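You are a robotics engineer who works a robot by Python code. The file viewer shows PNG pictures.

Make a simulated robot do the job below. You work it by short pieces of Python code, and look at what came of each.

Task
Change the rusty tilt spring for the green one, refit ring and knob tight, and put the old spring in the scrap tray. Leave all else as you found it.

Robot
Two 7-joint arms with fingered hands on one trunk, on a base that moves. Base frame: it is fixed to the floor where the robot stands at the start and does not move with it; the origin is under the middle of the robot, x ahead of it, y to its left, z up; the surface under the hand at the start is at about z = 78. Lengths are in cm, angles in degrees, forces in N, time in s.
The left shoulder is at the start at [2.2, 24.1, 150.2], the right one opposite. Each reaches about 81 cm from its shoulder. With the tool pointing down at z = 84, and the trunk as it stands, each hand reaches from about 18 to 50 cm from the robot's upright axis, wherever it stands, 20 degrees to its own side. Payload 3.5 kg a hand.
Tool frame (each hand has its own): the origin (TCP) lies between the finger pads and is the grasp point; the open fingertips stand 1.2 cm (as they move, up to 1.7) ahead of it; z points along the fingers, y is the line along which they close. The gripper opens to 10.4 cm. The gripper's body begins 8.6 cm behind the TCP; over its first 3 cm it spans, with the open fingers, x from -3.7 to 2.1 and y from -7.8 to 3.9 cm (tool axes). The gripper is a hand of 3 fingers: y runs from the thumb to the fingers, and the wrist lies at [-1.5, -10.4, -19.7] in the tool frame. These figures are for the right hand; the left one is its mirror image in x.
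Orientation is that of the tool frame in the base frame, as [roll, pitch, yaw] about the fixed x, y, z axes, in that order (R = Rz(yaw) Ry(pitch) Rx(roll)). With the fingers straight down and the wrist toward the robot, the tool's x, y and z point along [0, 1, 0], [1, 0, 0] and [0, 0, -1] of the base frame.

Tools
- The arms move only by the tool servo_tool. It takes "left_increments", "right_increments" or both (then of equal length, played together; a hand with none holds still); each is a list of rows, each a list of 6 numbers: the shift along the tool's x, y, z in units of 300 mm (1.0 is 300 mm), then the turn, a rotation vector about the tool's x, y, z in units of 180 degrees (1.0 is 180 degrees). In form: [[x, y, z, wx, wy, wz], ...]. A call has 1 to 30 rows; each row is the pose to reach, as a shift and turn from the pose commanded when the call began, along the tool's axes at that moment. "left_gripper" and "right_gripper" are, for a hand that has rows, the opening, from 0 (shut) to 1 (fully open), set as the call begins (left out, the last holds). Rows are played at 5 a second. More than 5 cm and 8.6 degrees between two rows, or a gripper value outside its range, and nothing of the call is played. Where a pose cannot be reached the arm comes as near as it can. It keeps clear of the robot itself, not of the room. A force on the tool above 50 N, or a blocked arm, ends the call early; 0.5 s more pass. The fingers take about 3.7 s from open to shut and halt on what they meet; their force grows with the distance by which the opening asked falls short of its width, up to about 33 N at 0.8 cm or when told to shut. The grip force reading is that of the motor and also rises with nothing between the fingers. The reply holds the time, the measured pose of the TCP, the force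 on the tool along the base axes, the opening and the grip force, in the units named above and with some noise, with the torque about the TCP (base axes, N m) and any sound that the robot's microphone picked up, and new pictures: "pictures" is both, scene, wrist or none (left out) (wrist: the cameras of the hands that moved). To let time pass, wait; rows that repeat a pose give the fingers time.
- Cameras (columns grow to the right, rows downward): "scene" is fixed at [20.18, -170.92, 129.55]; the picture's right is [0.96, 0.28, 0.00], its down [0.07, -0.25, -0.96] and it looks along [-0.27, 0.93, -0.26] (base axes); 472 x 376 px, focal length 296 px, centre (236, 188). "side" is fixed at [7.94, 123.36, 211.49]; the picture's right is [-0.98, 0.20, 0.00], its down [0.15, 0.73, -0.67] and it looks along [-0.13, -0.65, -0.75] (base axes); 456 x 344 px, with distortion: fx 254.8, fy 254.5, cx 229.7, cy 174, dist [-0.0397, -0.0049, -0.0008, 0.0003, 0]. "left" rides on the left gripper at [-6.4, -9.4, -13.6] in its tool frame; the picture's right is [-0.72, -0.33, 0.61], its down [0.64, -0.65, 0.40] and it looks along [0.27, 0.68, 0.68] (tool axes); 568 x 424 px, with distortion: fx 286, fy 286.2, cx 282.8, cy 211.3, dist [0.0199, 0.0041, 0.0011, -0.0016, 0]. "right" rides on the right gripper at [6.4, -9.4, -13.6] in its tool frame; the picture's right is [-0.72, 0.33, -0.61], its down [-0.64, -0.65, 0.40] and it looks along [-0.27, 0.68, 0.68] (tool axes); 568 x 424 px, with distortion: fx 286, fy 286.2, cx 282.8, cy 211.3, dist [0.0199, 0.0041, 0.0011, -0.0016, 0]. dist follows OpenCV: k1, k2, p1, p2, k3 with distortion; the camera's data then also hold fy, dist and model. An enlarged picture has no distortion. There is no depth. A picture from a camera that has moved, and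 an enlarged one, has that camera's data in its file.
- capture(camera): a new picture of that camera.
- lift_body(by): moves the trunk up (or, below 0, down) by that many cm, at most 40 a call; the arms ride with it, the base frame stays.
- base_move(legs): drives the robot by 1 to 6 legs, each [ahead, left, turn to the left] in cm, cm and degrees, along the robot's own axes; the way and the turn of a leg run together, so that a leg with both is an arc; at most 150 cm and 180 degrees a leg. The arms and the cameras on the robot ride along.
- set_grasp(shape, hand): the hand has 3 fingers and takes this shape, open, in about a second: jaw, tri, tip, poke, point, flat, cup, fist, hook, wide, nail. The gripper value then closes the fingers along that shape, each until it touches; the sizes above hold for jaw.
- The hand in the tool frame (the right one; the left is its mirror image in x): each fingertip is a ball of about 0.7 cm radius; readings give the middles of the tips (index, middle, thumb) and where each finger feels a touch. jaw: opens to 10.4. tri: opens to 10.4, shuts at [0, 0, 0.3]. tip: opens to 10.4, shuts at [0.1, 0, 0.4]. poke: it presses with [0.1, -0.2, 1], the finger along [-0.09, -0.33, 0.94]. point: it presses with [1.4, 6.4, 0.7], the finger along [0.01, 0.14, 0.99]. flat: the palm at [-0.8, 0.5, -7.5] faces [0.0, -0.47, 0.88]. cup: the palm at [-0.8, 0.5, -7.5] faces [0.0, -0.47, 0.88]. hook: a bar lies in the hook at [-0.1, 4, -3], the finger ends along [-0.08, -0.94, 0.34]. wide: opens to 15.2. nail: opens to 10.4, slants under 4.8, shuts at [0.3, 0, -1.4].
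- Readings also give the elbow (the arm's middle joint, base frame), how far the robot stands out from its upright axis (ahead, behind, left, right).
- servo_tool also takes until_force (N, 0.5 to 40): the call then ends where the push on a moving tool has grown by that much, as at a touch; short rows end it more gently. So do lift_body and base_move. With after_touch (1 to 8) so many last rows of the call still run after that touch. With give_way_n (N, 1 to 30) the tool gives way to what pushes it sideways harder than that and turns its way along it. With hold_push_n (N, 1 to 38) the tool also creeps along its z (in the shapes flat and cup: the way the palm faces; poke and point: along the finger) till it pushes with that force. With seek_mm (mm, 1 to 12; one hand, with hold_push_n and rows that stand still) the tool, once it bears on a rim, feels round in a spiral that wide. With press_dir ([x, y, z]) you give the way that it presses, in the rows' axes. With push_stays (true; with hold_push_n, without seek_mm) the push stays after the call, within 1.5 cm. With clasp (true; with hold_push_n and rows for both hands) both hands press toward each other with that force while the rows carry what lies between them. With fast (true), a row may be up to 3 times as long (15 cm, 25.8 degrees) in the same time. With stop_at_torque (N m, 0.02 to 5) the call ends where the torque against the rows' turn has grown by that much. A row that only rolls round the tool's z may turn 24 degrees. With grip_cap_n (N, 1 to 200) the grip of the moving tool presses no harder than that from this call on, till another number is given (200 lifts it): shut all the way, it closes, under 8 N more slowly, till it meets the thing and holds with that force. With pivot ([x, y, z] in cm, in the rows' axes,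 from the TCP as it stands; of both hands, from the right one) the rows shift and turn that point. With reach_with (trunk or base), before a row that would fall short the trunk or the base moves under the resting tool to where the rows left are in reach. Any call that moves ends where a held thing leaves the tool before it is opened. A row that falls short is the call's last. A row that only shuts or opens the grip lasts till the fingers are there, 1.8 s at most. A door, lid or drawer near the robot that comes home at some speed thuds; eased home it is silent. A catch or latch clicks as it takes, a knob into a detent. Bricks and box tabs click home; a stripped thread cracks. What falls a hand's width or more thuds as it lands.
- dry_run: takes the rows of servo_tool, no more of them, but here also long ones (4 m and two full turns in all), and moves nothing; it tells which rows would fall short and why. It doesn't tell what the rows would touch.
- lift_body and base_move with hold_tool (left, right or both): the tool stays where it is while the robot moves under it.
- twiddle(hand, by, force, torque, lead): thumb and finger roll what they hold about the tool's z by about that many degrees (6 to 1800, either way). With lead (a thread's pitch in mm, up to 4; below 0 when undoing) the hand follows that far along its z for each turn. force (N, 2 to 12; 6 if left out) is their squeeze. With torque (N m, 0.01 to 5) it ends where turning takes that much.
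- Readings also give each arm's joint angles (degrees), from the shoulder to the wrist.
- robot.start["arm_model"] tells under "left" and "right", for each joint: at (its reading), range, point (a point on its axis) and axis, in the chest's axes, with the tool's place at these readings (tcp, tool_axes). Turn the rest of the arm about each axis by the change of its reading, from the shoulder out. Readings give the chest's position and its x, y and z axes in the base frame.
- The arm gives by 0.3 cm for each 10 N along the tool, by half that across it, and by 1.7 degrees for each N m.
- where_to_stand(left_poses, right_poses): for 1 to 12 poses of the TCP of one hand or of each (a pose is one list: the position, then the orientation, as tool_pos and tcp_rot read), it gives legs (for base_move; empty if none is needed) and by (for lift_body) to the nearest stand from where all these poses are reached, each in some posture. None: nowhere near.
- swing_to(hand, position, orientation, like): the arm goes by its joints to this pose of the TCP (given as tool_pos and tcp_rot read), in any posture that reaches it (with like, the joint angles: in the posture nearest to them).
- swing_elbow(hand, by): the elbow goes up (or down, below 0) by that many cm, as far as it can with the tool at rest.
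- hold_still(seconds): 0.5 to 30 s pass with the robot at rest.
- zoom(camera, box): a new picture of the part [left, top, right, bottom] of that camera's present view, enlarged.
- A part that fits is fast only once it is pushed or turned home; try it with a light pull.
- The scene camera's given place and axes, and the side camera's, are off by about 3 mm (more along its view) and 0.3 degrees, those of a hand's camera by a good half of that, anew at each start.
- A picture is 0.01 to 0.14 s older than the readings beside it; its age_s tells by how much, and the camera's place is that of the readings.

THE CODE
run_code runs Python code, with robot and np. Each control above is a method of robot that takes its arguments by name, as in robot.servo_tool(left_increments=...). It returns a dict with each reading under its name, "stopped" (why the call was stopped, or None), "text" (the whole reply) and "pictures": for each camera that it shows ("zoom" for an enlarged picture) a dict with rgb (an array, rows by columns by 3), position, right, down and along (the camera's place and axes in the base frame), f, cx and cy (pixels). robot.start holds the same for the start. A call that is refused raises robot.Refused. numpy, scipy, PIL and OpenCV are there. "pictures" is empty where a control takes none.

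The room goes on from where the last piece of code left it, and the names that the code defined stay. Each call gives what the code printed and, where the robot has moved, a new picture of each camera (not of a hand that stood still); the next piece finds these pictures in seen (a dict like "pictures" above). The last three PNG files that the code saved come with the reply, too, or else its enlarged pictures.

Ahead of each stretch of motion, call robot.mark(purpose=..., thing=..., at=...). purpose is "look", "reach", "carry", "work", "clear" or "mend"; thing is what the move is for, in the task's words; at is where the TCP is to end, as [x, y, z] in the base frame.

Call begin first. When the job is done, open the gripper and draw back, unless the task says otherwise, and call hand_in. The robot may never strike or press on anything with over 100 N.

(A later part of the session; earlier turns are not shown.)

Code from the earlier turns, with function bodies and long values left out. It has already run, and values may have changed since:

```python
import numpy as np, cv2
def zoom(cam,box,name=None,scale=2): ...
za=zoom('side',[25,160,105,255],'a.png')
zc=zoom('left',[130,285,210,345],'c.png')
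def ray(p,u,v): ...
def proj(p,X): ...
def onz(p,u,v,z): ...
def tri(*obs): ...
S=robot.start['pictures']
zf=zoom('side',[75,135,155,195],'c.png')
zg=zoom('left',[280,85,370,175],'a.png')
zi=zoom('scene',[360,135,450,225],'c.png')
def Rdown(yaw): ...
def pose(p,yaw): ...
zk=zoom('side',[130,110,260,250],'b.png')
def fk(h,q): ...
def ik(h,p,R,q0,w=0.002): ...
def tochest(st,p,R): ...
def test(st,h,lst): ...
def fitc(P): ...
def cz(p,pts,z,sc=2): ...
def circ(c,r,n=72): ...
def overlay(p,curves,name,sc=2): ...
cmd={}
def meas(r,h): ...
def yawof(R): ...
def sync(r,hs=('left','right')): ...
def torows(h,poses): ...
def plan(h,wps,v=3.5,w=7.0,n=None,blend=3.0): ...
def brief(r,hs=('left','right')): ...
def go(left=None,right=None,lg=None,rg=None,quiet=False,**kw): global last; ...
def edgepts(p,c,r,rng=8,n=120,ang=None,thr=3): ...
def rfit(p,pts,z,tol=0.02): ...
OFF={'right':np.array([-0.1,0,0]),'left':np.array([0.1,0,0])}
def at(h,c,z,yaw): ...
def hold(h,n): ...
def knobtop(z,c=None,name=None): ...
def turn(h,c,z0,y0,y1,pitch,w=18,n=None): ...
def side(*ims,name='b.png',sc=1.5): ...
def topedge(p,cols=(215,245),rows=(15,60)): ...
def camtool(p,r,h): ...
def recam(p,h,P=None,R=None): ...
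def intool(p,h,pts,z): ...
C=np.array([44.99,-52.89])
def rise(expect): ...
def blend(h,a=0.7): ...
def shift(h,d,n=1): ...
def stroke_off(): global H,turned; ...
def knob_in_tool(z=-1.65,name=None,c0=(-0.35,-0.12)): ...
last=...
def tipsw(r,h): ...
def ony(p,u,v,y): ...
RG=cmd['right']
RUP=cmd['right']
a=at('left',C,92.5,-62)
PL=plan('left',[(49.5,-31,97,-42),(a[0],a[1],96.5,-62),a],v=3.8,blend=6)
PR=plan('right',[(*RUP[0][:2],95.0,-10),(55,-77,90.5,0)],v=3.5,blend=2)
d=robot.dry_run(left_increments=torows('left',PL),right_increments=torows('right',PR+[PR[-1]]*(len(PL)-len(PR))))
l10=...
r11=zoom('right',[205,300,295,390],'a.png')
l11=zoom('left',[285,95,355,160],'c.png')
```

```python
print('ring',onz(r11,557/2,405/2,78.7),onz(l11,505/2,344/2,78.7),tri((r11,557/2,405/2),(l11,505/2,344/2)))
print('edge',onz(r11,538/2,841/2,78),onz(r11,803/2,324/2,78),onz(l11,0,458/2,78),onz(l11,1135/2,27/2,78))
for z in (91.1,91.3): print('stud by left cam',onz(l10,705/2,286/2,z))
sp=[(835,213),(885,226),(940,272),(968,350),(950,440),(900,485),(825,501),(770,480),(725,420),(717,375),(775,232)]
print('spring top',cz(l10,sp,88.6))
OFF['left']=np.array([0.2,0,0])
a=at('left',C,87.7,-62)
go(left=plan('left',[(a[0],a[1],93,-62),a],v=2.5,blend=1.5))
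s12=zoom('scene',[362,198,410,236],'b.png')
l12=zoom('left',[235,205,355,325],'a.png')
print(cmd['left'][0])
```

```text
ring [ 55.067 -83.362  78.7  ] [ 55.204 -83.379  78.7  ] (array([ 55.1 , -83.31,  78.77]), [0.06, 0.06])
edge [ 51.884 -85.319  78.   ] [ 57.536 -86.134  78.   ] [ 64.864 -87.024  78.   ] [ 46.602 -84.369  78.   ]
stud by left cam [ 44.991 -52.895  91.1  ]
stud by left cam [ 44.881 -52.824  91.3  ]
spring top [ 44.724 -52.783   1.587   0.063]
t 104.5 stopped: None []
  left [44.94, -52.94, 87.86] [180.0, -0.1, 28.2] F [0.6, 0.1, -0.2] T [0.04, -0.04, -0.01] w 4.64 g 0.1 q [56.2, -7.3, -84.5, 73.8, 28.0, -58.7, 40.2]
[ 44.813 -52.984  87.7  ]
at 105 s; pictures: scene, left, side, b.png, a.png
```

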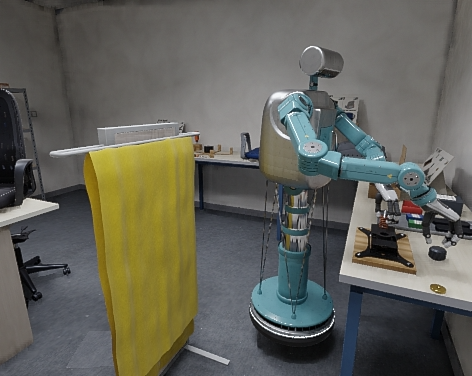

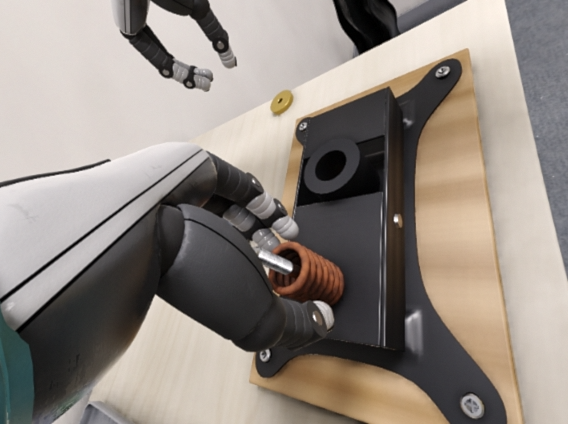

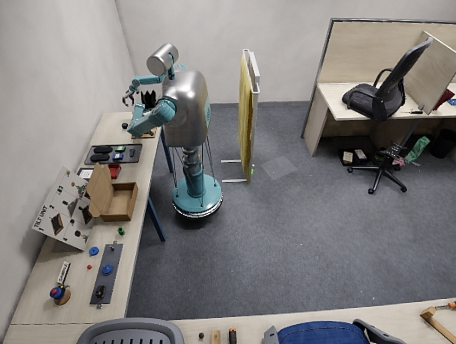

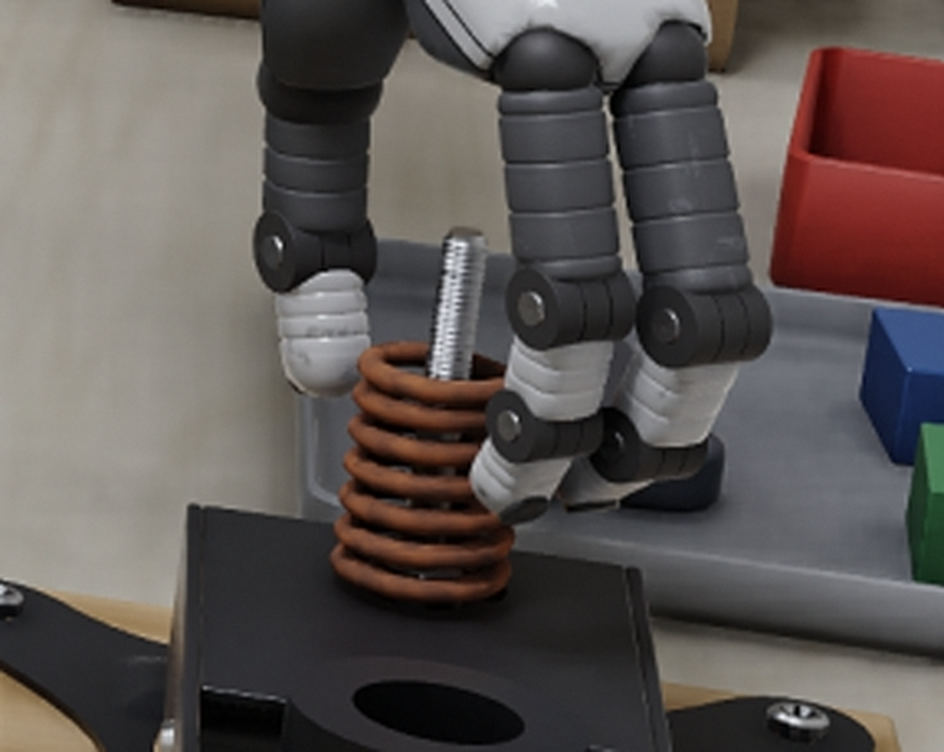

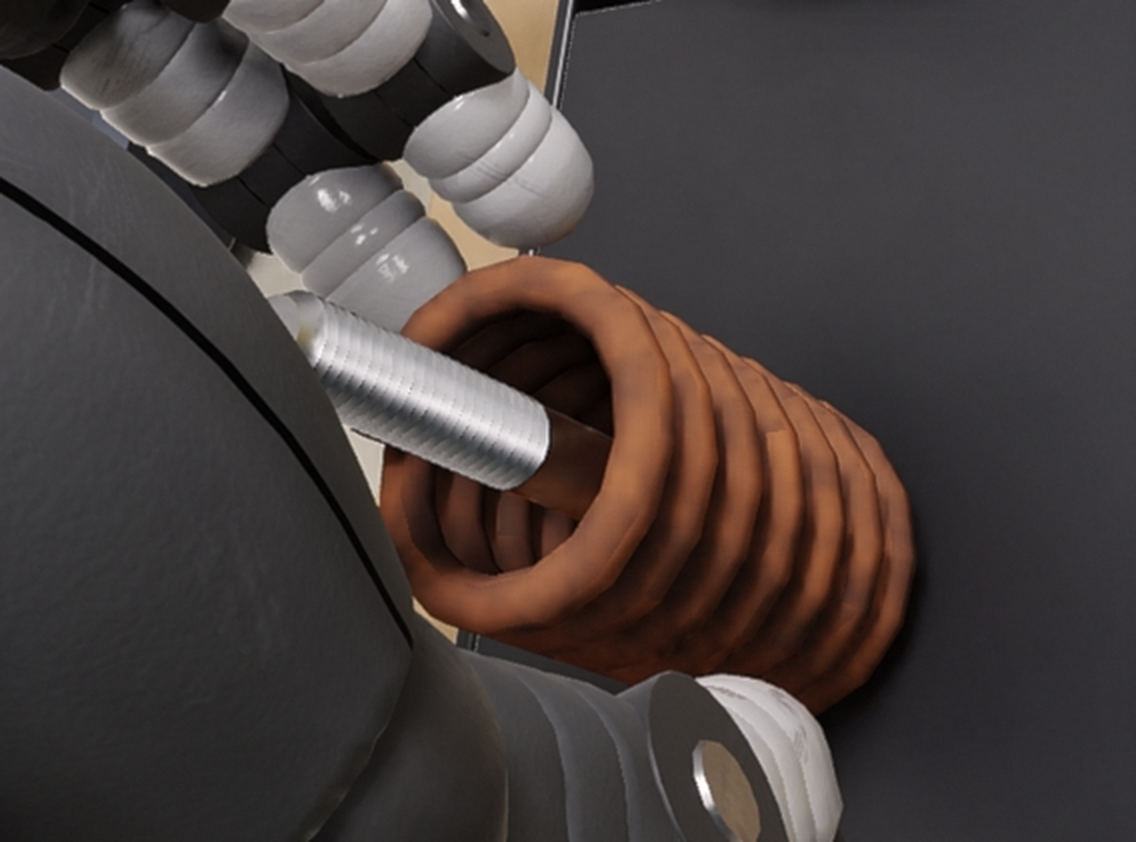

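```python
go(left=shift('left',[-0.08,0,-0.25])*3,lg=1.9,grip_cap_n=10)
print(last['left_fingertips'],last.get('left_touch'))
LG=cmd['left']; LGm=meas(last,'left')
l13=zoom('left',[235,205,355,325])
if last['left_gripper_force']>5:
    robot.mark(purpose='carry',thing='rusty tilt spring',at=[65.9,-10.4,82.2])
    go(left=[(LG[0]+[0,0,dz],LG[1]) for dz in (0.5,1.5,3,4.5,6,7.5,8.6,9.2)])
    print(last['left_fingertips'],last.get('left_touch'))
s14=zoom('scene',[362,188,414,230],'b.png')
l14=zoom('left',[235,205,355,325]); side(l13,l14,name='a.png',sc=1.2)
```

```text
t 105.6 stopped: None []
  left [44.77, -52.81, 87.49] [180.0, -0.1, 28.2] F [-0.5, 0.8, 0.7] T [0.03, 0.02, -0.01] w 2.92 g 7.4 q [57.3, -7.1, -86.5, 73.6, 28.9, -57.6, 41.8]
[[-0.58, 2.02, 0.29], [1.15, 2.02, 0.36], [-0.03, -1.98, 0.19]] [[-0.41, 1.48, 0.31], [0.8, 1.6, 0.33], [0.04, -1.51, 0.2]]
t 107.8 stopped: None []
  left [44.79, -52.88, 96.59] [180.0, -0.1, 28.2] F [-0.1, -1.0, -0.8] T [0.02, 0.03, -0.01] w 2.63 g 10.4 q [70.6, -5.5, -87.2, 84.4, 39.6, -66.0, 47.6]
[[-0.64, 1.9, 0.34], [1.08, 2.03, 0.38], [0.12, -2.01, 0.32]] [[-0.34, 1.48, 0.4], [0.81, 1.39, 0.36], [0.05, -1.4, 0.3]]
at 108 s; pictures: scene, left, side, b.png, a.png
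```

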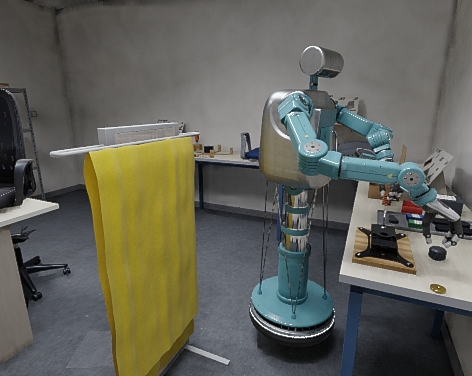

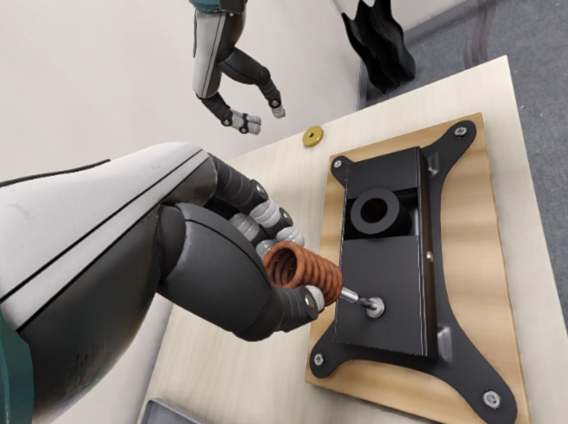

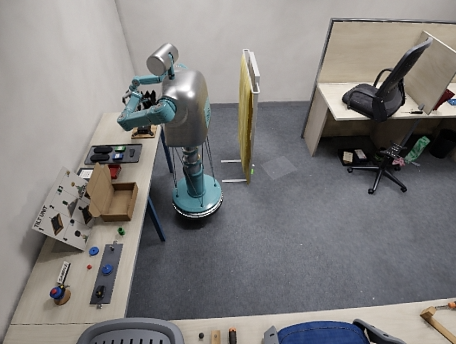

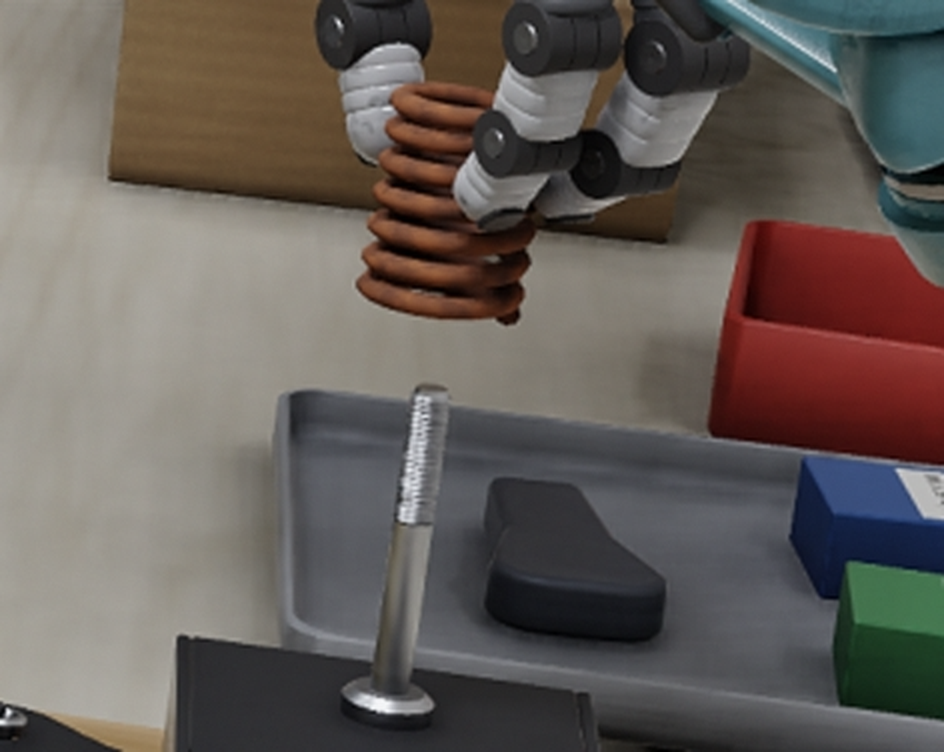

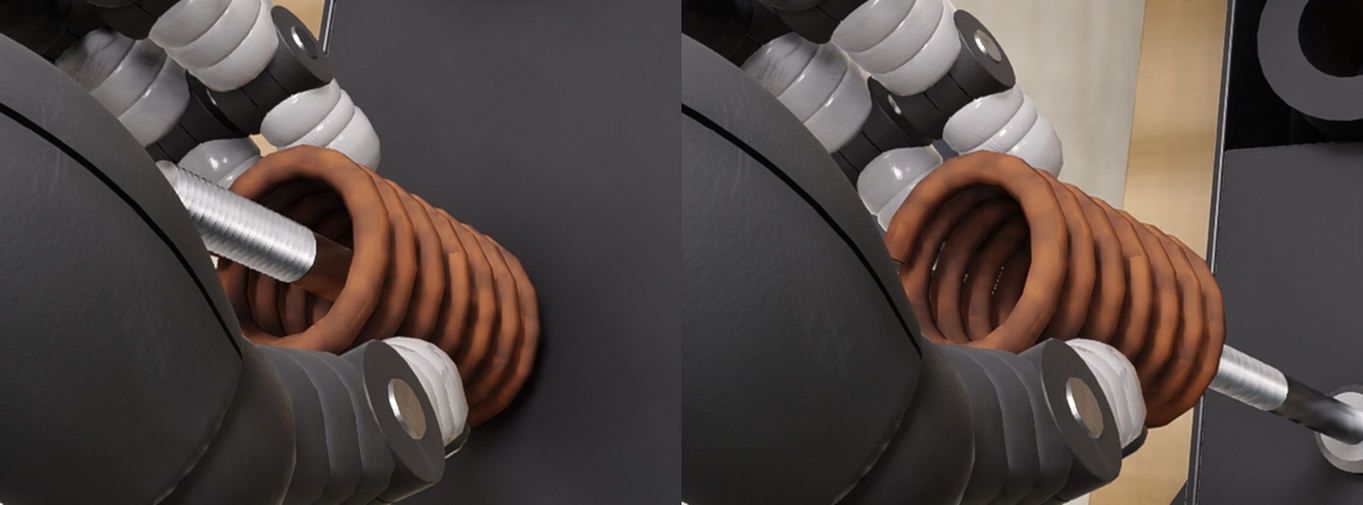

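```python
A,_=tri((zi,437/2,447/2),(zf,416/2,548/2)); print('hinge near',A,_)
B,_=tri((zi,410/2,368/2),(za,728/2,392/2)); print('hinge far',B,_)
T_,_=tri((zi,483/2,112/2),(zf,258/2,317/2)); print('top near',T_,_)
print('front corners',tri((zi,172/2,421/2),(zf,692/2,537/2)),tri((zi,181/2,350/2),(zk,125/2,518/2),(zc,555/2,358/2)))
n=np.cross(B-A,T_-A); n/=np.linalg.norm(n)
def onpl(p,u,v):
    o,d=ray(p,u,v); return (o+d*((A-o)@n)/(d@n)).round(1)
print([onpl(zf,u/2,v/2) for u,v in [(414,470),(400,405),(362,335),(313,383)]])
print([onpl(za,u/2,v/2) for u,v in [(700,406),(660,395),(638,358)]])
print([onpl(S['left'],u,v) for u,v in [(222,121),(248,145),(252,170),(187,135),(135,116)]])
print('red',tri((zg,315/2,650/2),(zf,460/2,472/2)), onz(zg,315/2,650/2,81.8))
```

```text
hinge near [63.02  6.18 85.84] [0.26, 0.26]
hinge far [66.34 30.22 85.89] [0.18, 0.18]
top near [ 63.29   8.72 107.64] [0.34, 0.34]
front corners (array([47.23,  8.6 , 85.9 ]), [0.11, 0.11]) (array([50.87, 32.73, 85.51]), [0.29, 0.39, 0.24])
[array([62.5,  2.4, 88.2]), array([62.2,  0.6, 91.8]), array([62.2,  0.7, 97.8]), array([ 63.1,   6.9, 100.5])]
[array([66.8, 33.4, 88.9]), array([67.1, 36.1, 94.7]), array([67. , 35.6, 99. ])]
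[array([62.1, -0. , 98.1]), array([62.2,  0.4, 91.7]), array([62.7,  3.8, 87.2]), array([ 62.9,   5.5, 100.4]), array([ 63.2,   7.8, 107.5])]
red (array([63.05, -3.99, 81.46]), [0.42, 0.42]) [63.233 -4.181 81.8  ]
at 108 s; pictures: none, as the robot has not moved
```

```python
PL=plan('left',[(48,-47,97.2,-52),(62,-20,92,5),(65.7,-10.7,88.5,18),(65.7,-10.7,84.2,18)],v=3.5,w=7,blend=4)
print(np.array([[*p,yawof(R)] for p,R in PL]).round(1))
d=robot.dry_run(left_increments=torows('left',PL)); print(d['text'])
if 'every row is in reach' in d['text']:
    go(left=PL)
    l15=zoom('left',[200,160,420,380],'a.png')
    z15=zoom('side',[90,145,150,195],'b.png')
```

```text
[[ 45.4 -51.8  96.8 -60. ]
 [ 46.7 -49.3  97.  -55.9]
 [ 48.4 -46.3  97.  -50.3]
 [ 50.  -43.2  96.5 -44. ]
 [ 51.5 -40.2  95.9 -37.6]
 [ 53.1 -37.1  95.3 -31.1]
 [ 54.7 -34.1  94.7 -24.7]
 [ 56.3 -31.   94.1 -18.3]
 [ 57.9 -28.   93.5 -11.9]
 [ 59.4 -24.9  93.   -5.4]
 [ 61.  -21.9  92.4   1. ]
 [ 62.4 -18.8  91.5   6.4]
 [ 63.7 -15.8  90.4  10.9]
 [ 64.9 -12.7  89.2  15.1]
 [ 65.7 -10.8  87.2  17.8]
 [ 65.7 -10.7  85.2  18. ]
 [ 65.7 -10.7  84.2  18. ]]
every row is in reach
left fingertips at the last pose, as now bent (base frame): [[67.7, -10.5, 83.9], [67.3, -8.9, 83.8], [63.8, -11.1, 83.9]]
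t 111.5 stopped: None []
  left [65.8, -10.45, 84.26] [180.0, 0.1, 107.9] F [-0.8, -0.1, -0.8] T [0.01, -0.02, 0.02] w 2.73 g 10.1 q [51.4, 44.6, -77.5, 95.6, 19.6, -75.3, 95.6]
at 112 s; pictures: scene, left, side, a.png, b.png
```

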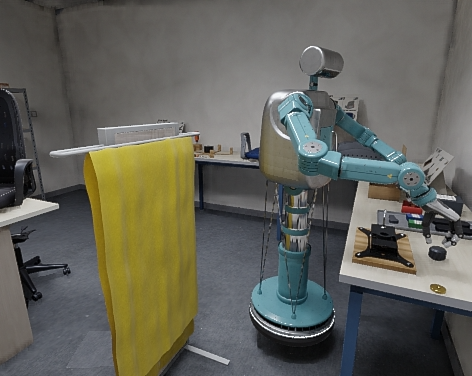

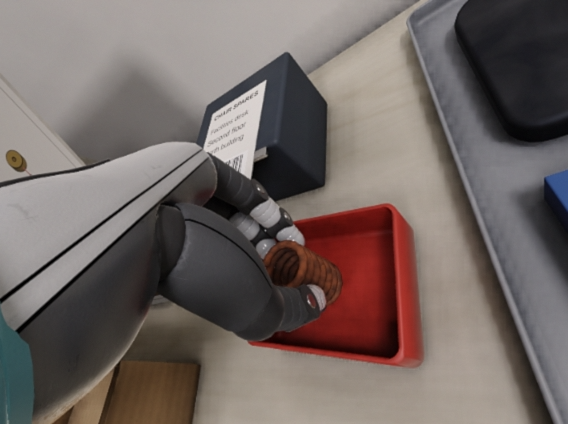

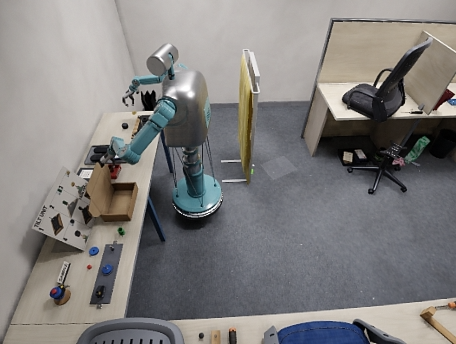

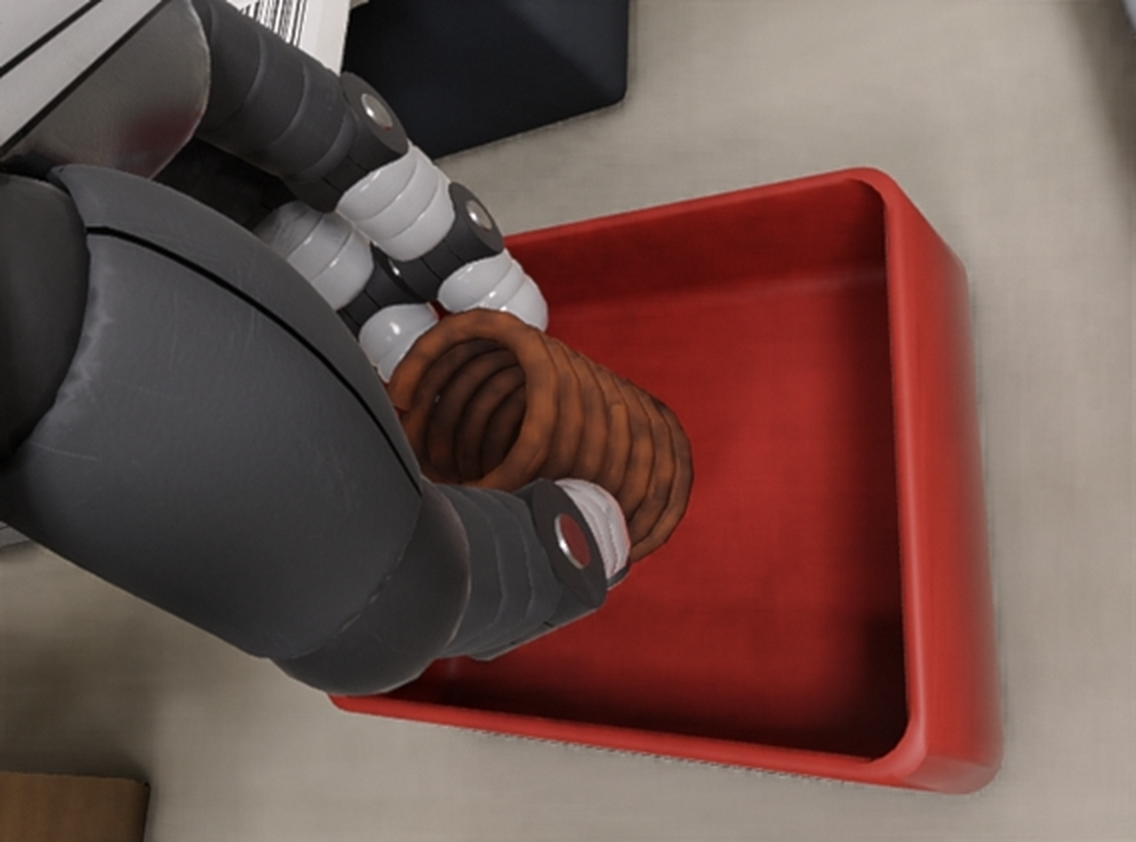

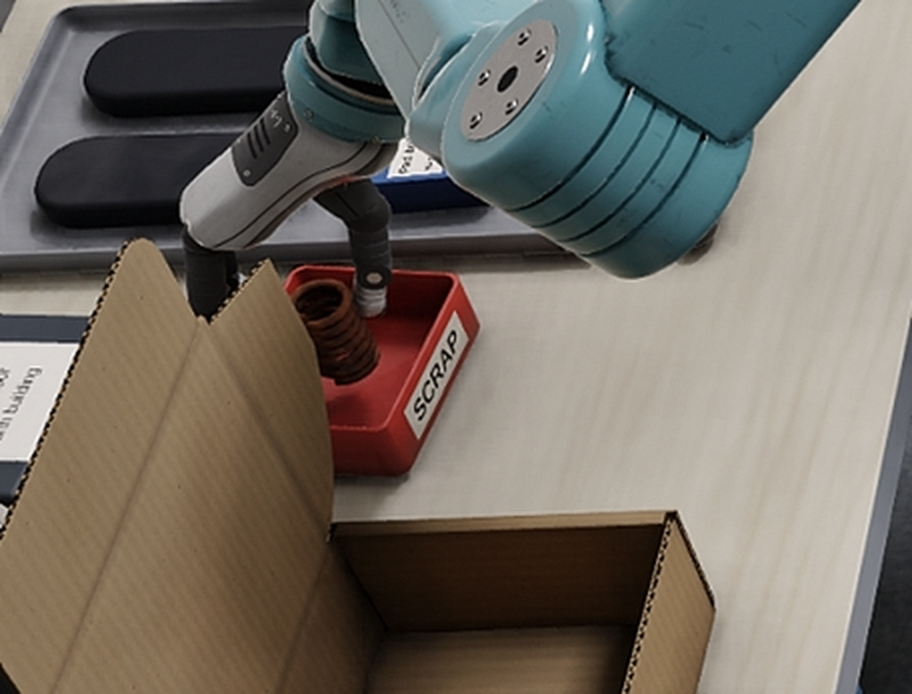

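```python
go(left=[(cmd['left'][0]+[-0.1*min(dz,2),0,-dz],cmd['left'][1]) for dz in (0.5,1.0,1.45,1.8,2.05,2.3,2.55,2.8)],until_force=2.5)
if last['stopped'] and last['left_tool_pos'][2]<82.7:
    robot.mark(purpose='clear',thing='rusty tilt spring',at=[65.6,-10.5,88])
    go(left=hold('left',1),lg=4.2)
l16=zoom('left',[200,160,420,380],'a.png')
print('green',tri((zc,392/2,412/2),(za,868/2,498/2)),onz(zc,392/2,412/2,82.75))
```

```text
t 113.5 stopped: stopped in row 7 (left hand): the force on the tool changed by as much as was asked; the commanded pose now lies on the row's line, as far along as the tool got []
  left [65.55, -10.44, 82.14] [179.9, 0.1, 107.9] F [0.8, 0.6, 1.0] T [0.0, 0.04, 0.0] w 2.73 g 10.1 q [50.6, 43.2, -79.5, 92.2, 18.1, -72.5, 97.3]
t 114.8 stopped: None []
  left [65.55, -10.45, 82.12] [179.9, 0.1, 107.9] F [0.4, -0.4, -0.8] T [-0.01, -0.03, 0.01] w 4.12 g 0.1 q [50.6, 43.2, -79.5, 92.1, 18.1, -72.5, 97.4]
green (array([55.39, 40.39, 82.54]), [0.11, 0.11]) [55.318 40.133 82.75 ]
at 115 s; pictures: scene, left, side, a.png
```

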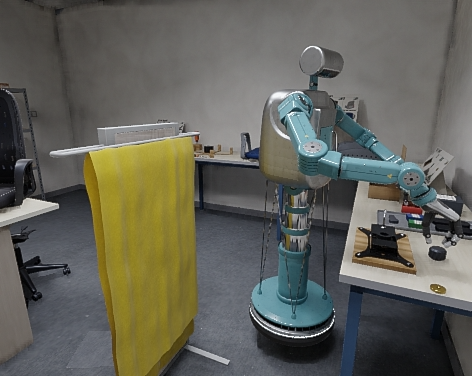

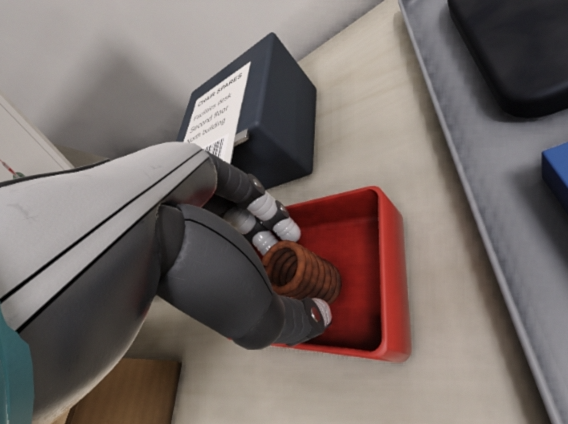

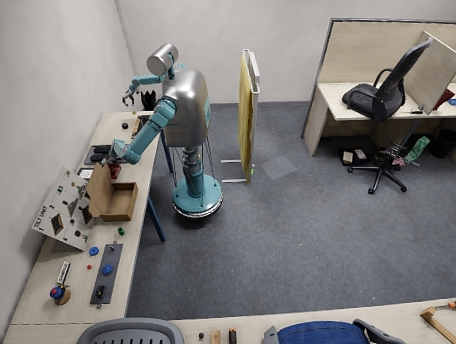

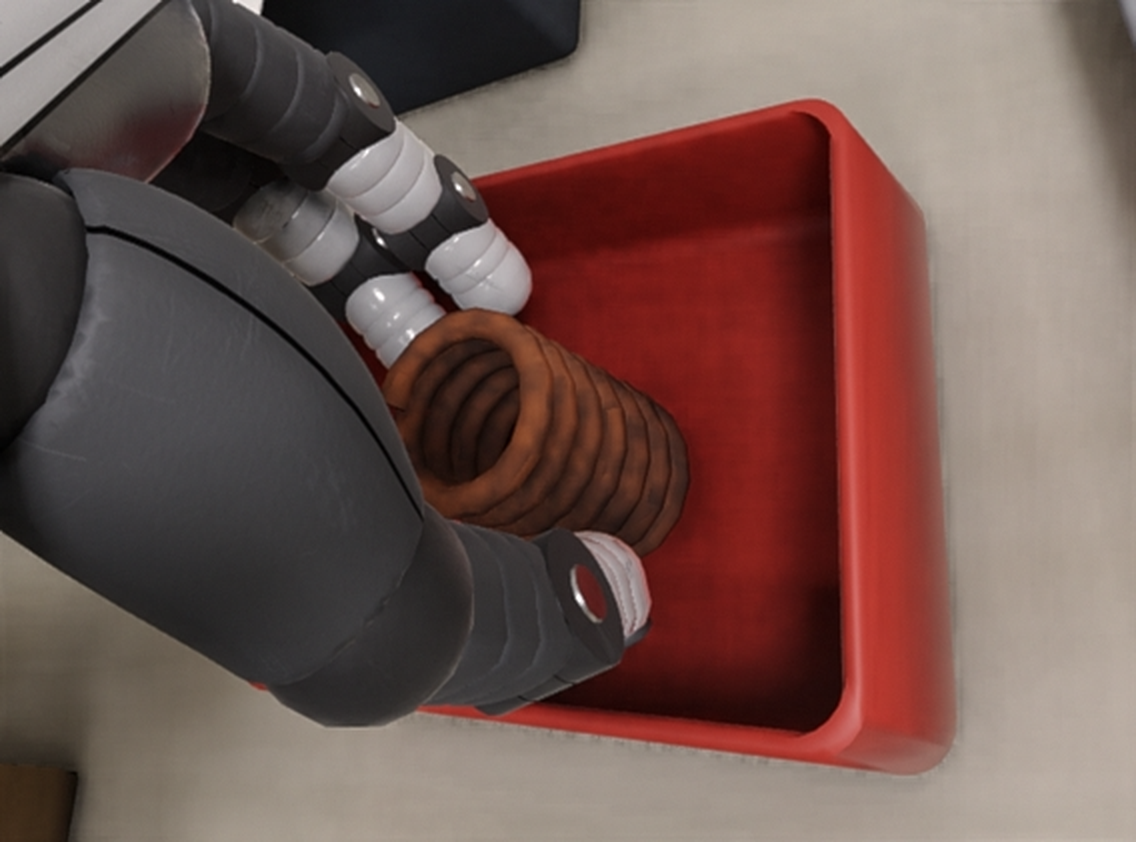

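```python
G=np.array([55.37,40.3]); a=at('left',G,86.5,30)
robot.mark(purpose='reach',thing='green spring',at=[a[0],a[1],81.8])
PL=plan('left',[(65.55,-10.45,88,18),(52,-8,91.5,20),(53.3,28,91.5,28),(a[0],a[1],91,30),a],v=4.2,w=8,blend=3)
print(np.array([[*p,yawof(R)] for p,R in PL]).round(1))
d=robot.dry_run(left_increments=torows('left',PL)); print(d['text'])
if 'every row is in reach' in d['text']:
    go(left=PL,lg=5.2)
    l17=zoom('left',[265,225,385,345],'a.png')
    z17=zoom('side',[95,205,150,250],'b.png')
```

```text
[[ 65.6 -10.4  83.8  17.9]
 [ 65.1 -10.4  87.   18. ]
 [ 61.7  -9.7  89.   18.6]
 [ 57.7  -9.   90.   19.2]
 [ 53.8  -8.2  91.   19.8]
 [ 52.1  -4.7  91.5  20.7]
 [ 52.3  -0.6  91.5  21.7]
 [ 52.4   3.6  91.5  22.6]
 [ 52.6   7.7  91.5  23.5]
 [ 52.7  11.9  91.5  24.4]
 [ 52.9  16.   91.5  25.3]
 [ 53.   20.2  91.5  26.3]
 [ 53.2  24.3  91.5  27.2]
 [ 53.5  28.5  91.5  28. ]
 [ 54.1  32.6  91.3  28.8]
 [ 54.8  36.6  91.1  29.4]
 [ 55.4  39.8  90.   29.9]
 [ 55.5  40.1  87.7  30. ]
 [ 55.5  40.1  86.5  30. ]]
every row is in reach
left fingertips at the last pose, as now bent (base frame): [[58.0, 40.8, 86.1], [57.2, 42.3, 86.2], [52.9, 38.6, 86.2]]
t 119.0 stopped: None []
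  left [55.42, 39.87, 86.71] [-179.9, 0.0, 120.1] F [0.3, 0.8, -0.1] T [0.01, 0.0, 0.01] w 5.02 g 0.1 q [16.6, 93.4, -72.2, 70.4, 43.7, -3.8, 85.7]
at 119 s; pictures: scene, left, side, a.png, b.png
```

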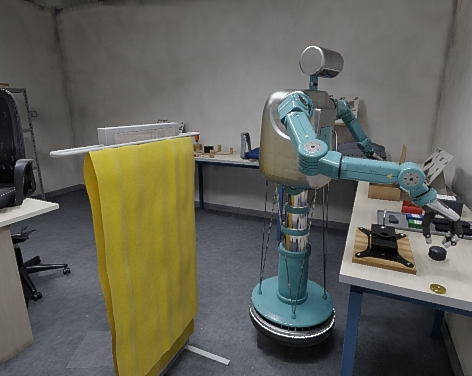

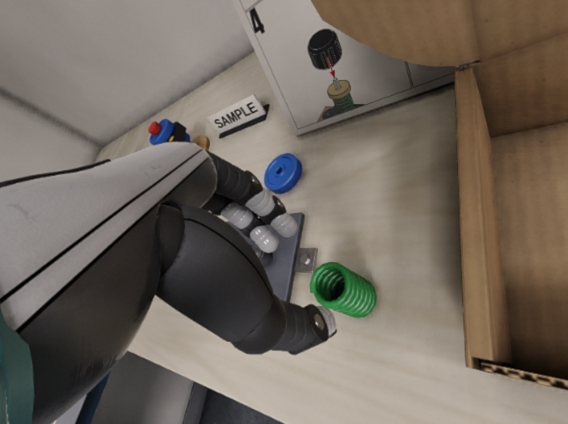

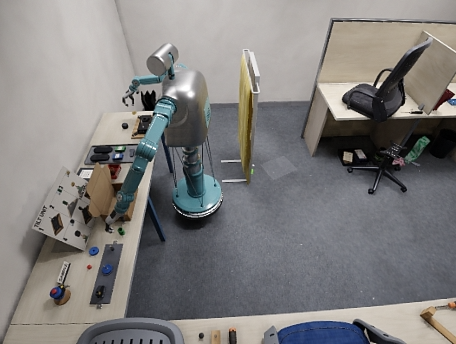

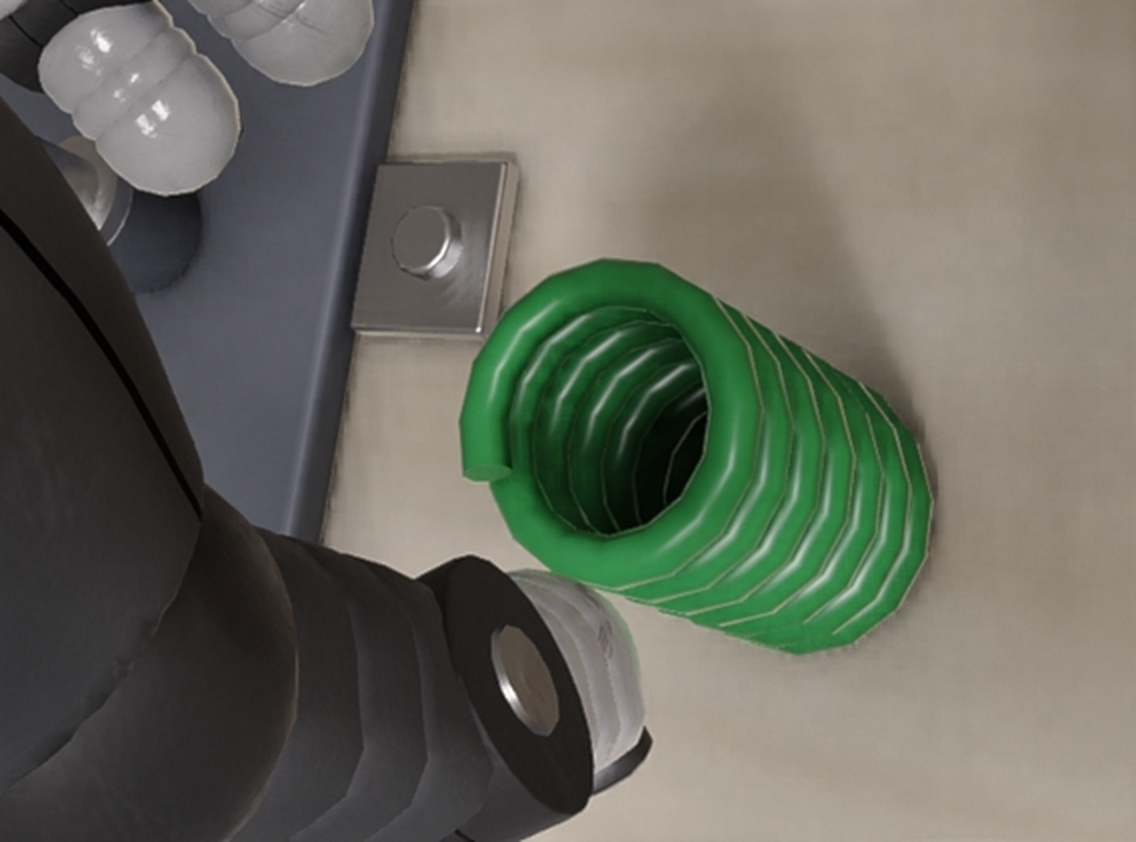

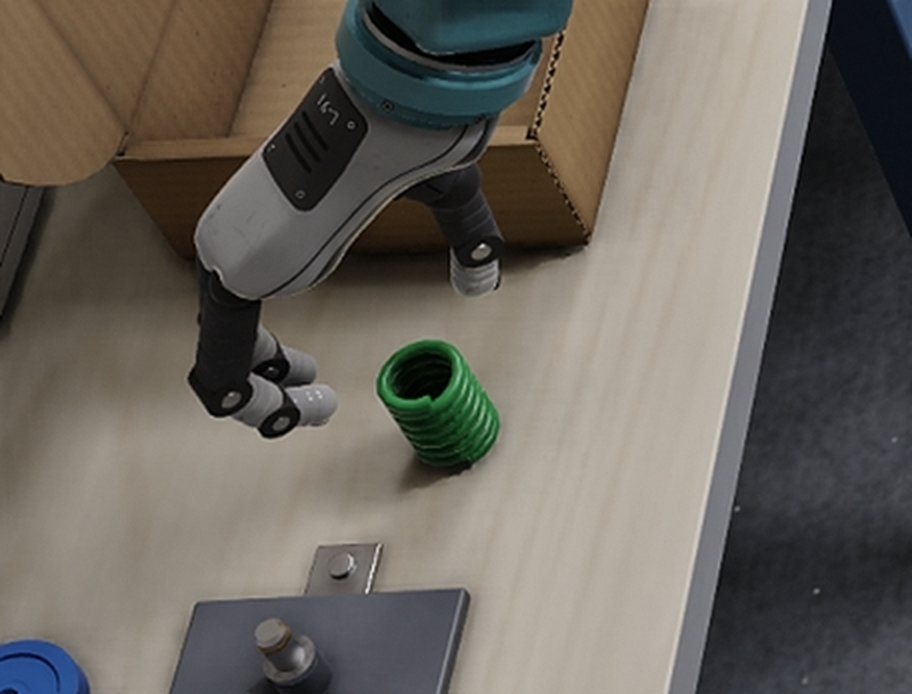

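```python
P,R=meas(last,'left'); p=recam(l17,'left',P,R)
gp=[(603,259),(660,264),(714,297),(748,345),(758,420),(750,480),(715,540),(670,575),(612,590),(556,575),(515,535),(468,370),(503,315),(548,277)]
gb=[(880,395),(918,440),(933,500),(928,550),(898,608),(852,645),(795,653)]
ft=cz(p,gp,82.8); fb=cz(p,gb,78.3); print(ft,fb)
G=(ft[:2]*2+fb[:2])/3; print(G)
blend('left',0.7)
if np.linalg.norm(G-[55.37,40.3])<0.8:
    go(left=plan('left',[at('left',G,81.8,30)],v=2.2))
    l18=zoom('left',[235,205,355,325])
    go(left=hold('left',1),lg=1.9,grip_cap_n=10)
    print(last['left_fingertips'],last.get('left_touch'))
    l19=zoom('left',[235,205,355,325]); side(l18,l19,name='a.png',sc=1.2)
```

```text
[55.365 39.596  1.629  0.058] [55.374 39.681  1.581  0.009]
[55.368 39.624]
t 120.2 stopped: None []
  left [55.27, 39.51, 81.58] [180.0, -0.1, 120.3] F [-0.4, 0.7, 0.0] T [0.02, -0.02, 0.0] w 5.02 g 0.1 q [8.2, 84.3, -63.4, 62.0, 26.0, -3.2, 100.1]
t 121.5 stopped: None []
  left [55.29, 39.51, 81.59] [179.9, -0.1, 120.3] F [-0.5, 0.2, -0.4] T [0.0, -0.02, -0.01] w 2.87 g 7.1 q [8.2, 84.3, -63.4, 62.0, 26.0, -3.2, 100.0]
[[-0.59, 2.05, 0.36], [1.11, 2.15, 0.22], [-0.09, -2.04, 0.22]] [[-0.43, 1.56, 0.36], [0.77, 1.65, 0.3], [0.15, -1.41, 0.29]]
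at 122 s; pictures: scene, left, side, a.png
```

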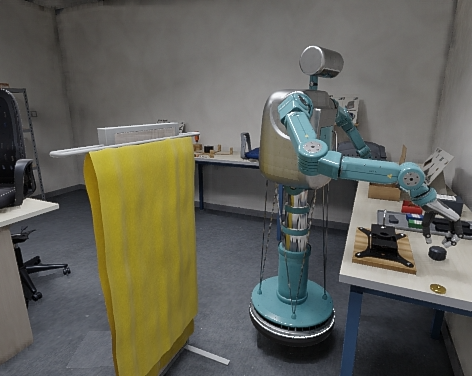

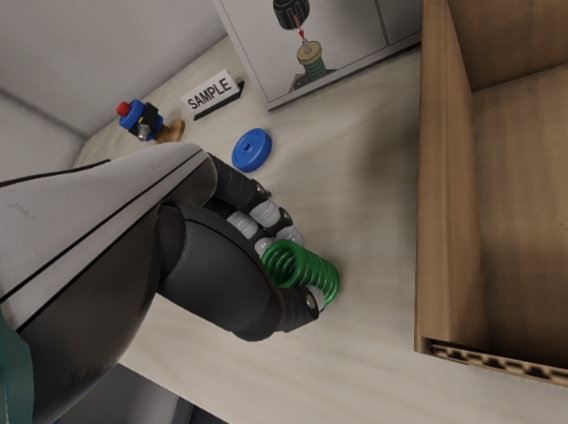

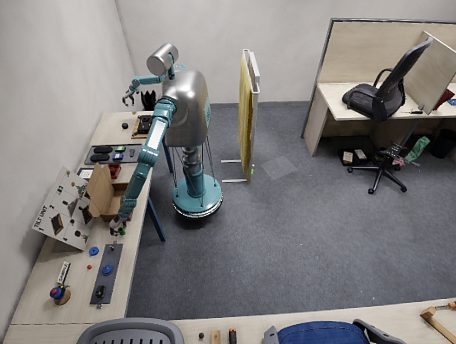

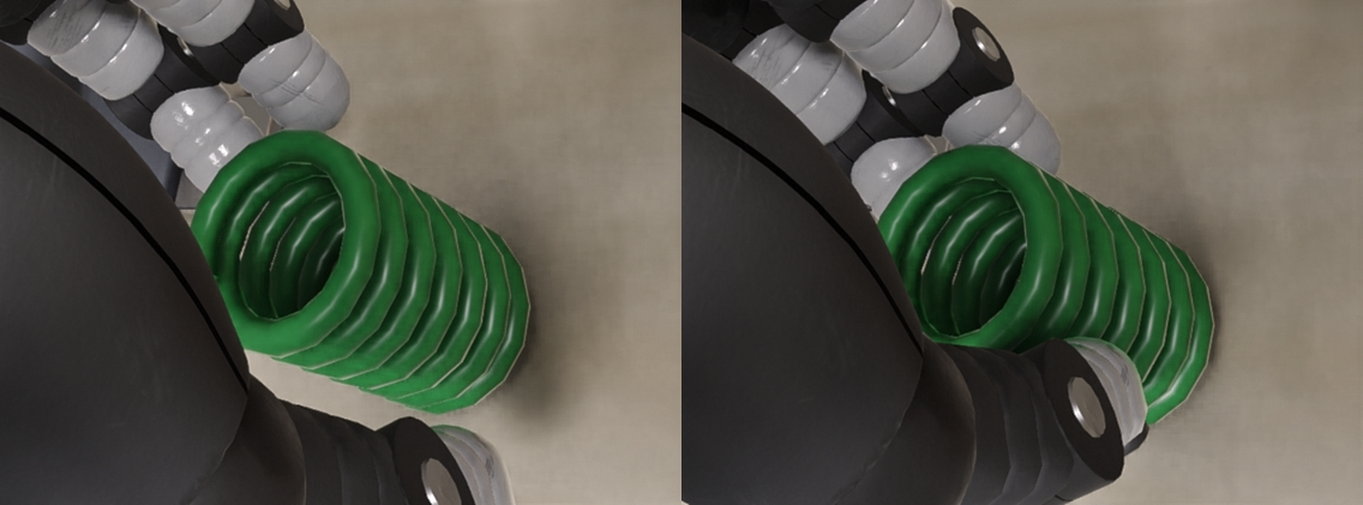

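```python
blend('left',0.5); p0=cmd['left'][0]
a=at('left',C,96.2,-62)
robot.mark(purpose='carry',thing='green spring',at=[a[0],a[1],87.4])
PL=plan('left',[(p0[0],p0[1],93.2,30),(53.3,28,93.2,27),(53,-6,93.2,10),(48,-38,97,-40),(a[0],a[1],96.6,-62)],v=4.2,w=8,blend=3)
print(np.array([[*p,yawof(R)] for p,R in PL]).round(1))
d=robot.dry_run(left_increments=torows('left',PL)); print(d['text'])
if 'every row is in reach' in d['text']:
    go(left=PL)
    s20=zoom('scene',[362,188,414,230],'b.png')
    l20=zoom('left',[235,205,355,325]); side(l14,l20,name='a.png',sc=1.2)
    print(cmd['left'][0])
```

```text
[[ 55.4  39.5  83.4  30.1]
 [ 55.4  39.5  86.7  30.1]
 [ 55.4  39.4  90.9  30. ]
 [ 54.8  36.6  93.2  29.2]
 [ 54.1  32.4  93.2  28.2]
 [ 53.5  28.3  93.2  26.9]
 [ 53.3  24.2  93.2  25.1]
 [ 53.2  20.   93.2  23. ]
 [ 53.2  15.8  93.2  20.9]
 [ 53.2  11.6  93.2  18.8]
 [ 53.1   7.5  93.2  16.7]
 [ 53.1   3.3  93.2  14.7]
 [ 53.   -0.9  93.2  12.6]
 [ 53.   -5.   93.2  10.2]
 [ 52.5  -9.2  93.6   5.1]
 [ 51.9 -13.3  94.1  -1.3]
 [ 51.2 -17.4  94.5  -7.7]
 [ 50.6 -21.4  95.  -14.1]
 [ 49.9 -25.5  95.5 -20.5]
 [ 49.3 -29.6  96.  -26.9]
 [ 48.7 -33.7  96.5 -33.3]
 [ 48.  -37.8  96.9 -39.7]
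 [ 47.2 -41.9  96.9 -45.7]
 [ 46.3 -46.   96.8 -51.7]
 [ 45.6 -49.5  96.7 -56.9]
 [ 45.1 -51.8  96.6 -60.3]
 [ 44.8 -53.   96.6 -62. ]]
every row is in reach
left fingertips at the last pose, as now bent (base frame): [[45.1, -55.0, 96.2], [46.7, -54.3, 96.3], [43.8, -51.2, 96.4]]
t 127.4 stopped: None []
  left [44.73, -52.83, 96.45] [179.9, 0.0, 28.1] F [-0.2, -0.2, 0.3] T [-0.01, 0.0, -0.02] w 2.35 g 10.1 q [66.3, -5.9, -83.2, 84.0, 36.3, -68.1, 44.1]
[ 44.813 -52.984  96.6  ]
at 127 s; pictures: scene, left, side, b.png, a.png
```

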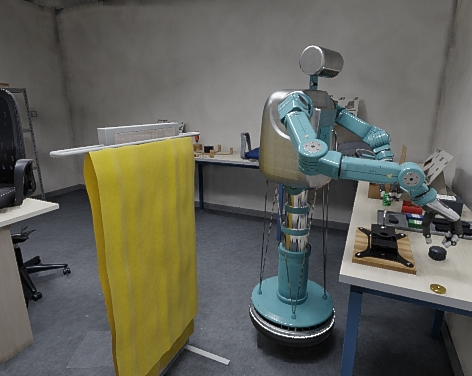

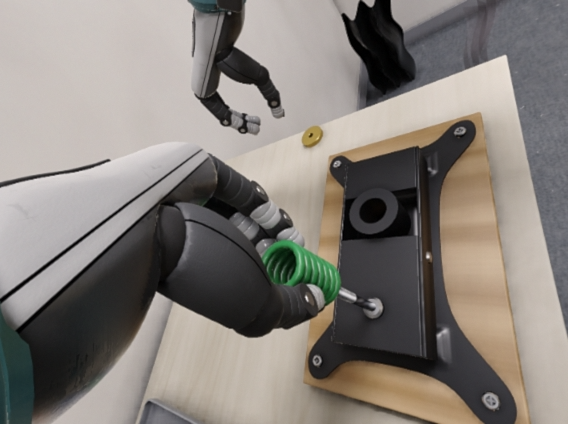

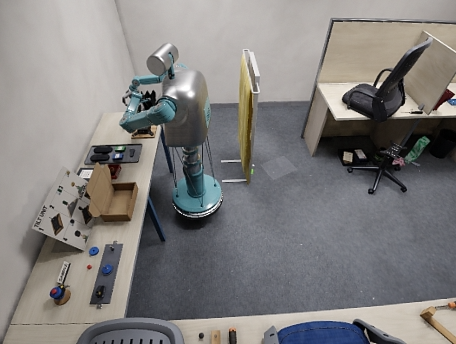

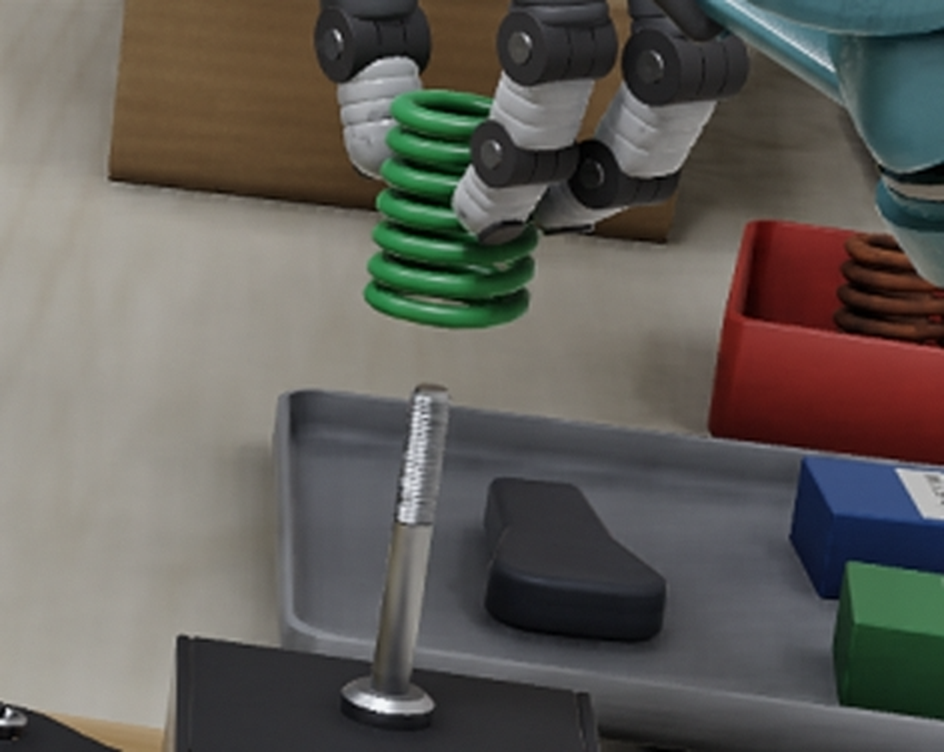

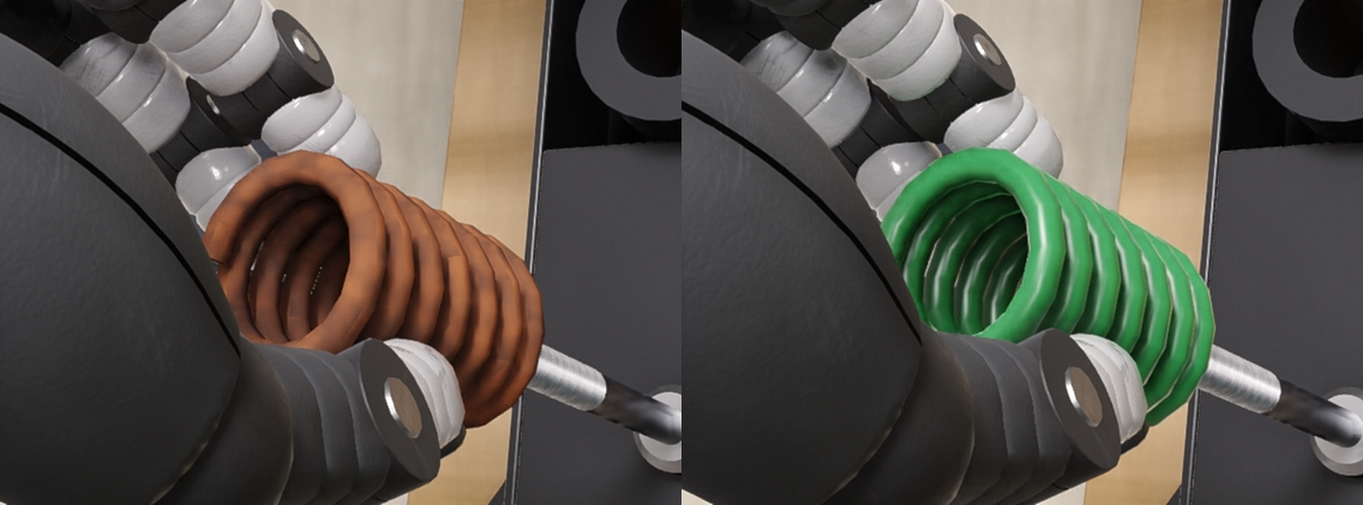

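```python
p0,R0=cmd['left']
go(left=[(p0+[-0.08,0,-dz],R0) for dz in (0.8,2.2,3.9,5.6,7.0,7.8)])
p0,R0=cmd['left']
go(left=[(p0+[0,0,-dz],R0) for dz in (0.4,0.75,1.05,1.3,1.55,1.8,2.0)],until_force=3)
s21=zoom('scene',[362,198,410,236]); side(s12,s21)
l21=zoom('left',[235,205,355,325]); side(l13,l21,name='a.png',sc=1.2)
```

```text
t 129.0 stopped: None []
  left [44.54, -52.9, 88.6] [179.9, 0.1, 27.7] F [0.2, -0.2, -0.6] T [0.01, -0.01, 0.02] w 2.35 g 10.5 q [60.6, -6.9, -89.4, 75.0, 31.6, -57.3, 44.5]
t 130.8 stopped: stopped in row 6 (left hand): the force on the tool changed by as much as was asked; the commanded pose now lies on the row's line, as far along as the tool got []
  left [44.57, -52.9, 87.5] [179.8, 0.1, 27.7] F [0.9, -0.4, 0.5] T [-0.03, -0.04, 0.0] w 2.35 g 10.4 q [59.4, -7.2, -89.8, 73.2, 30.6, -55.7, 44.2]
at 131 s; pictures: scene, left, side, b.png, a.png
```

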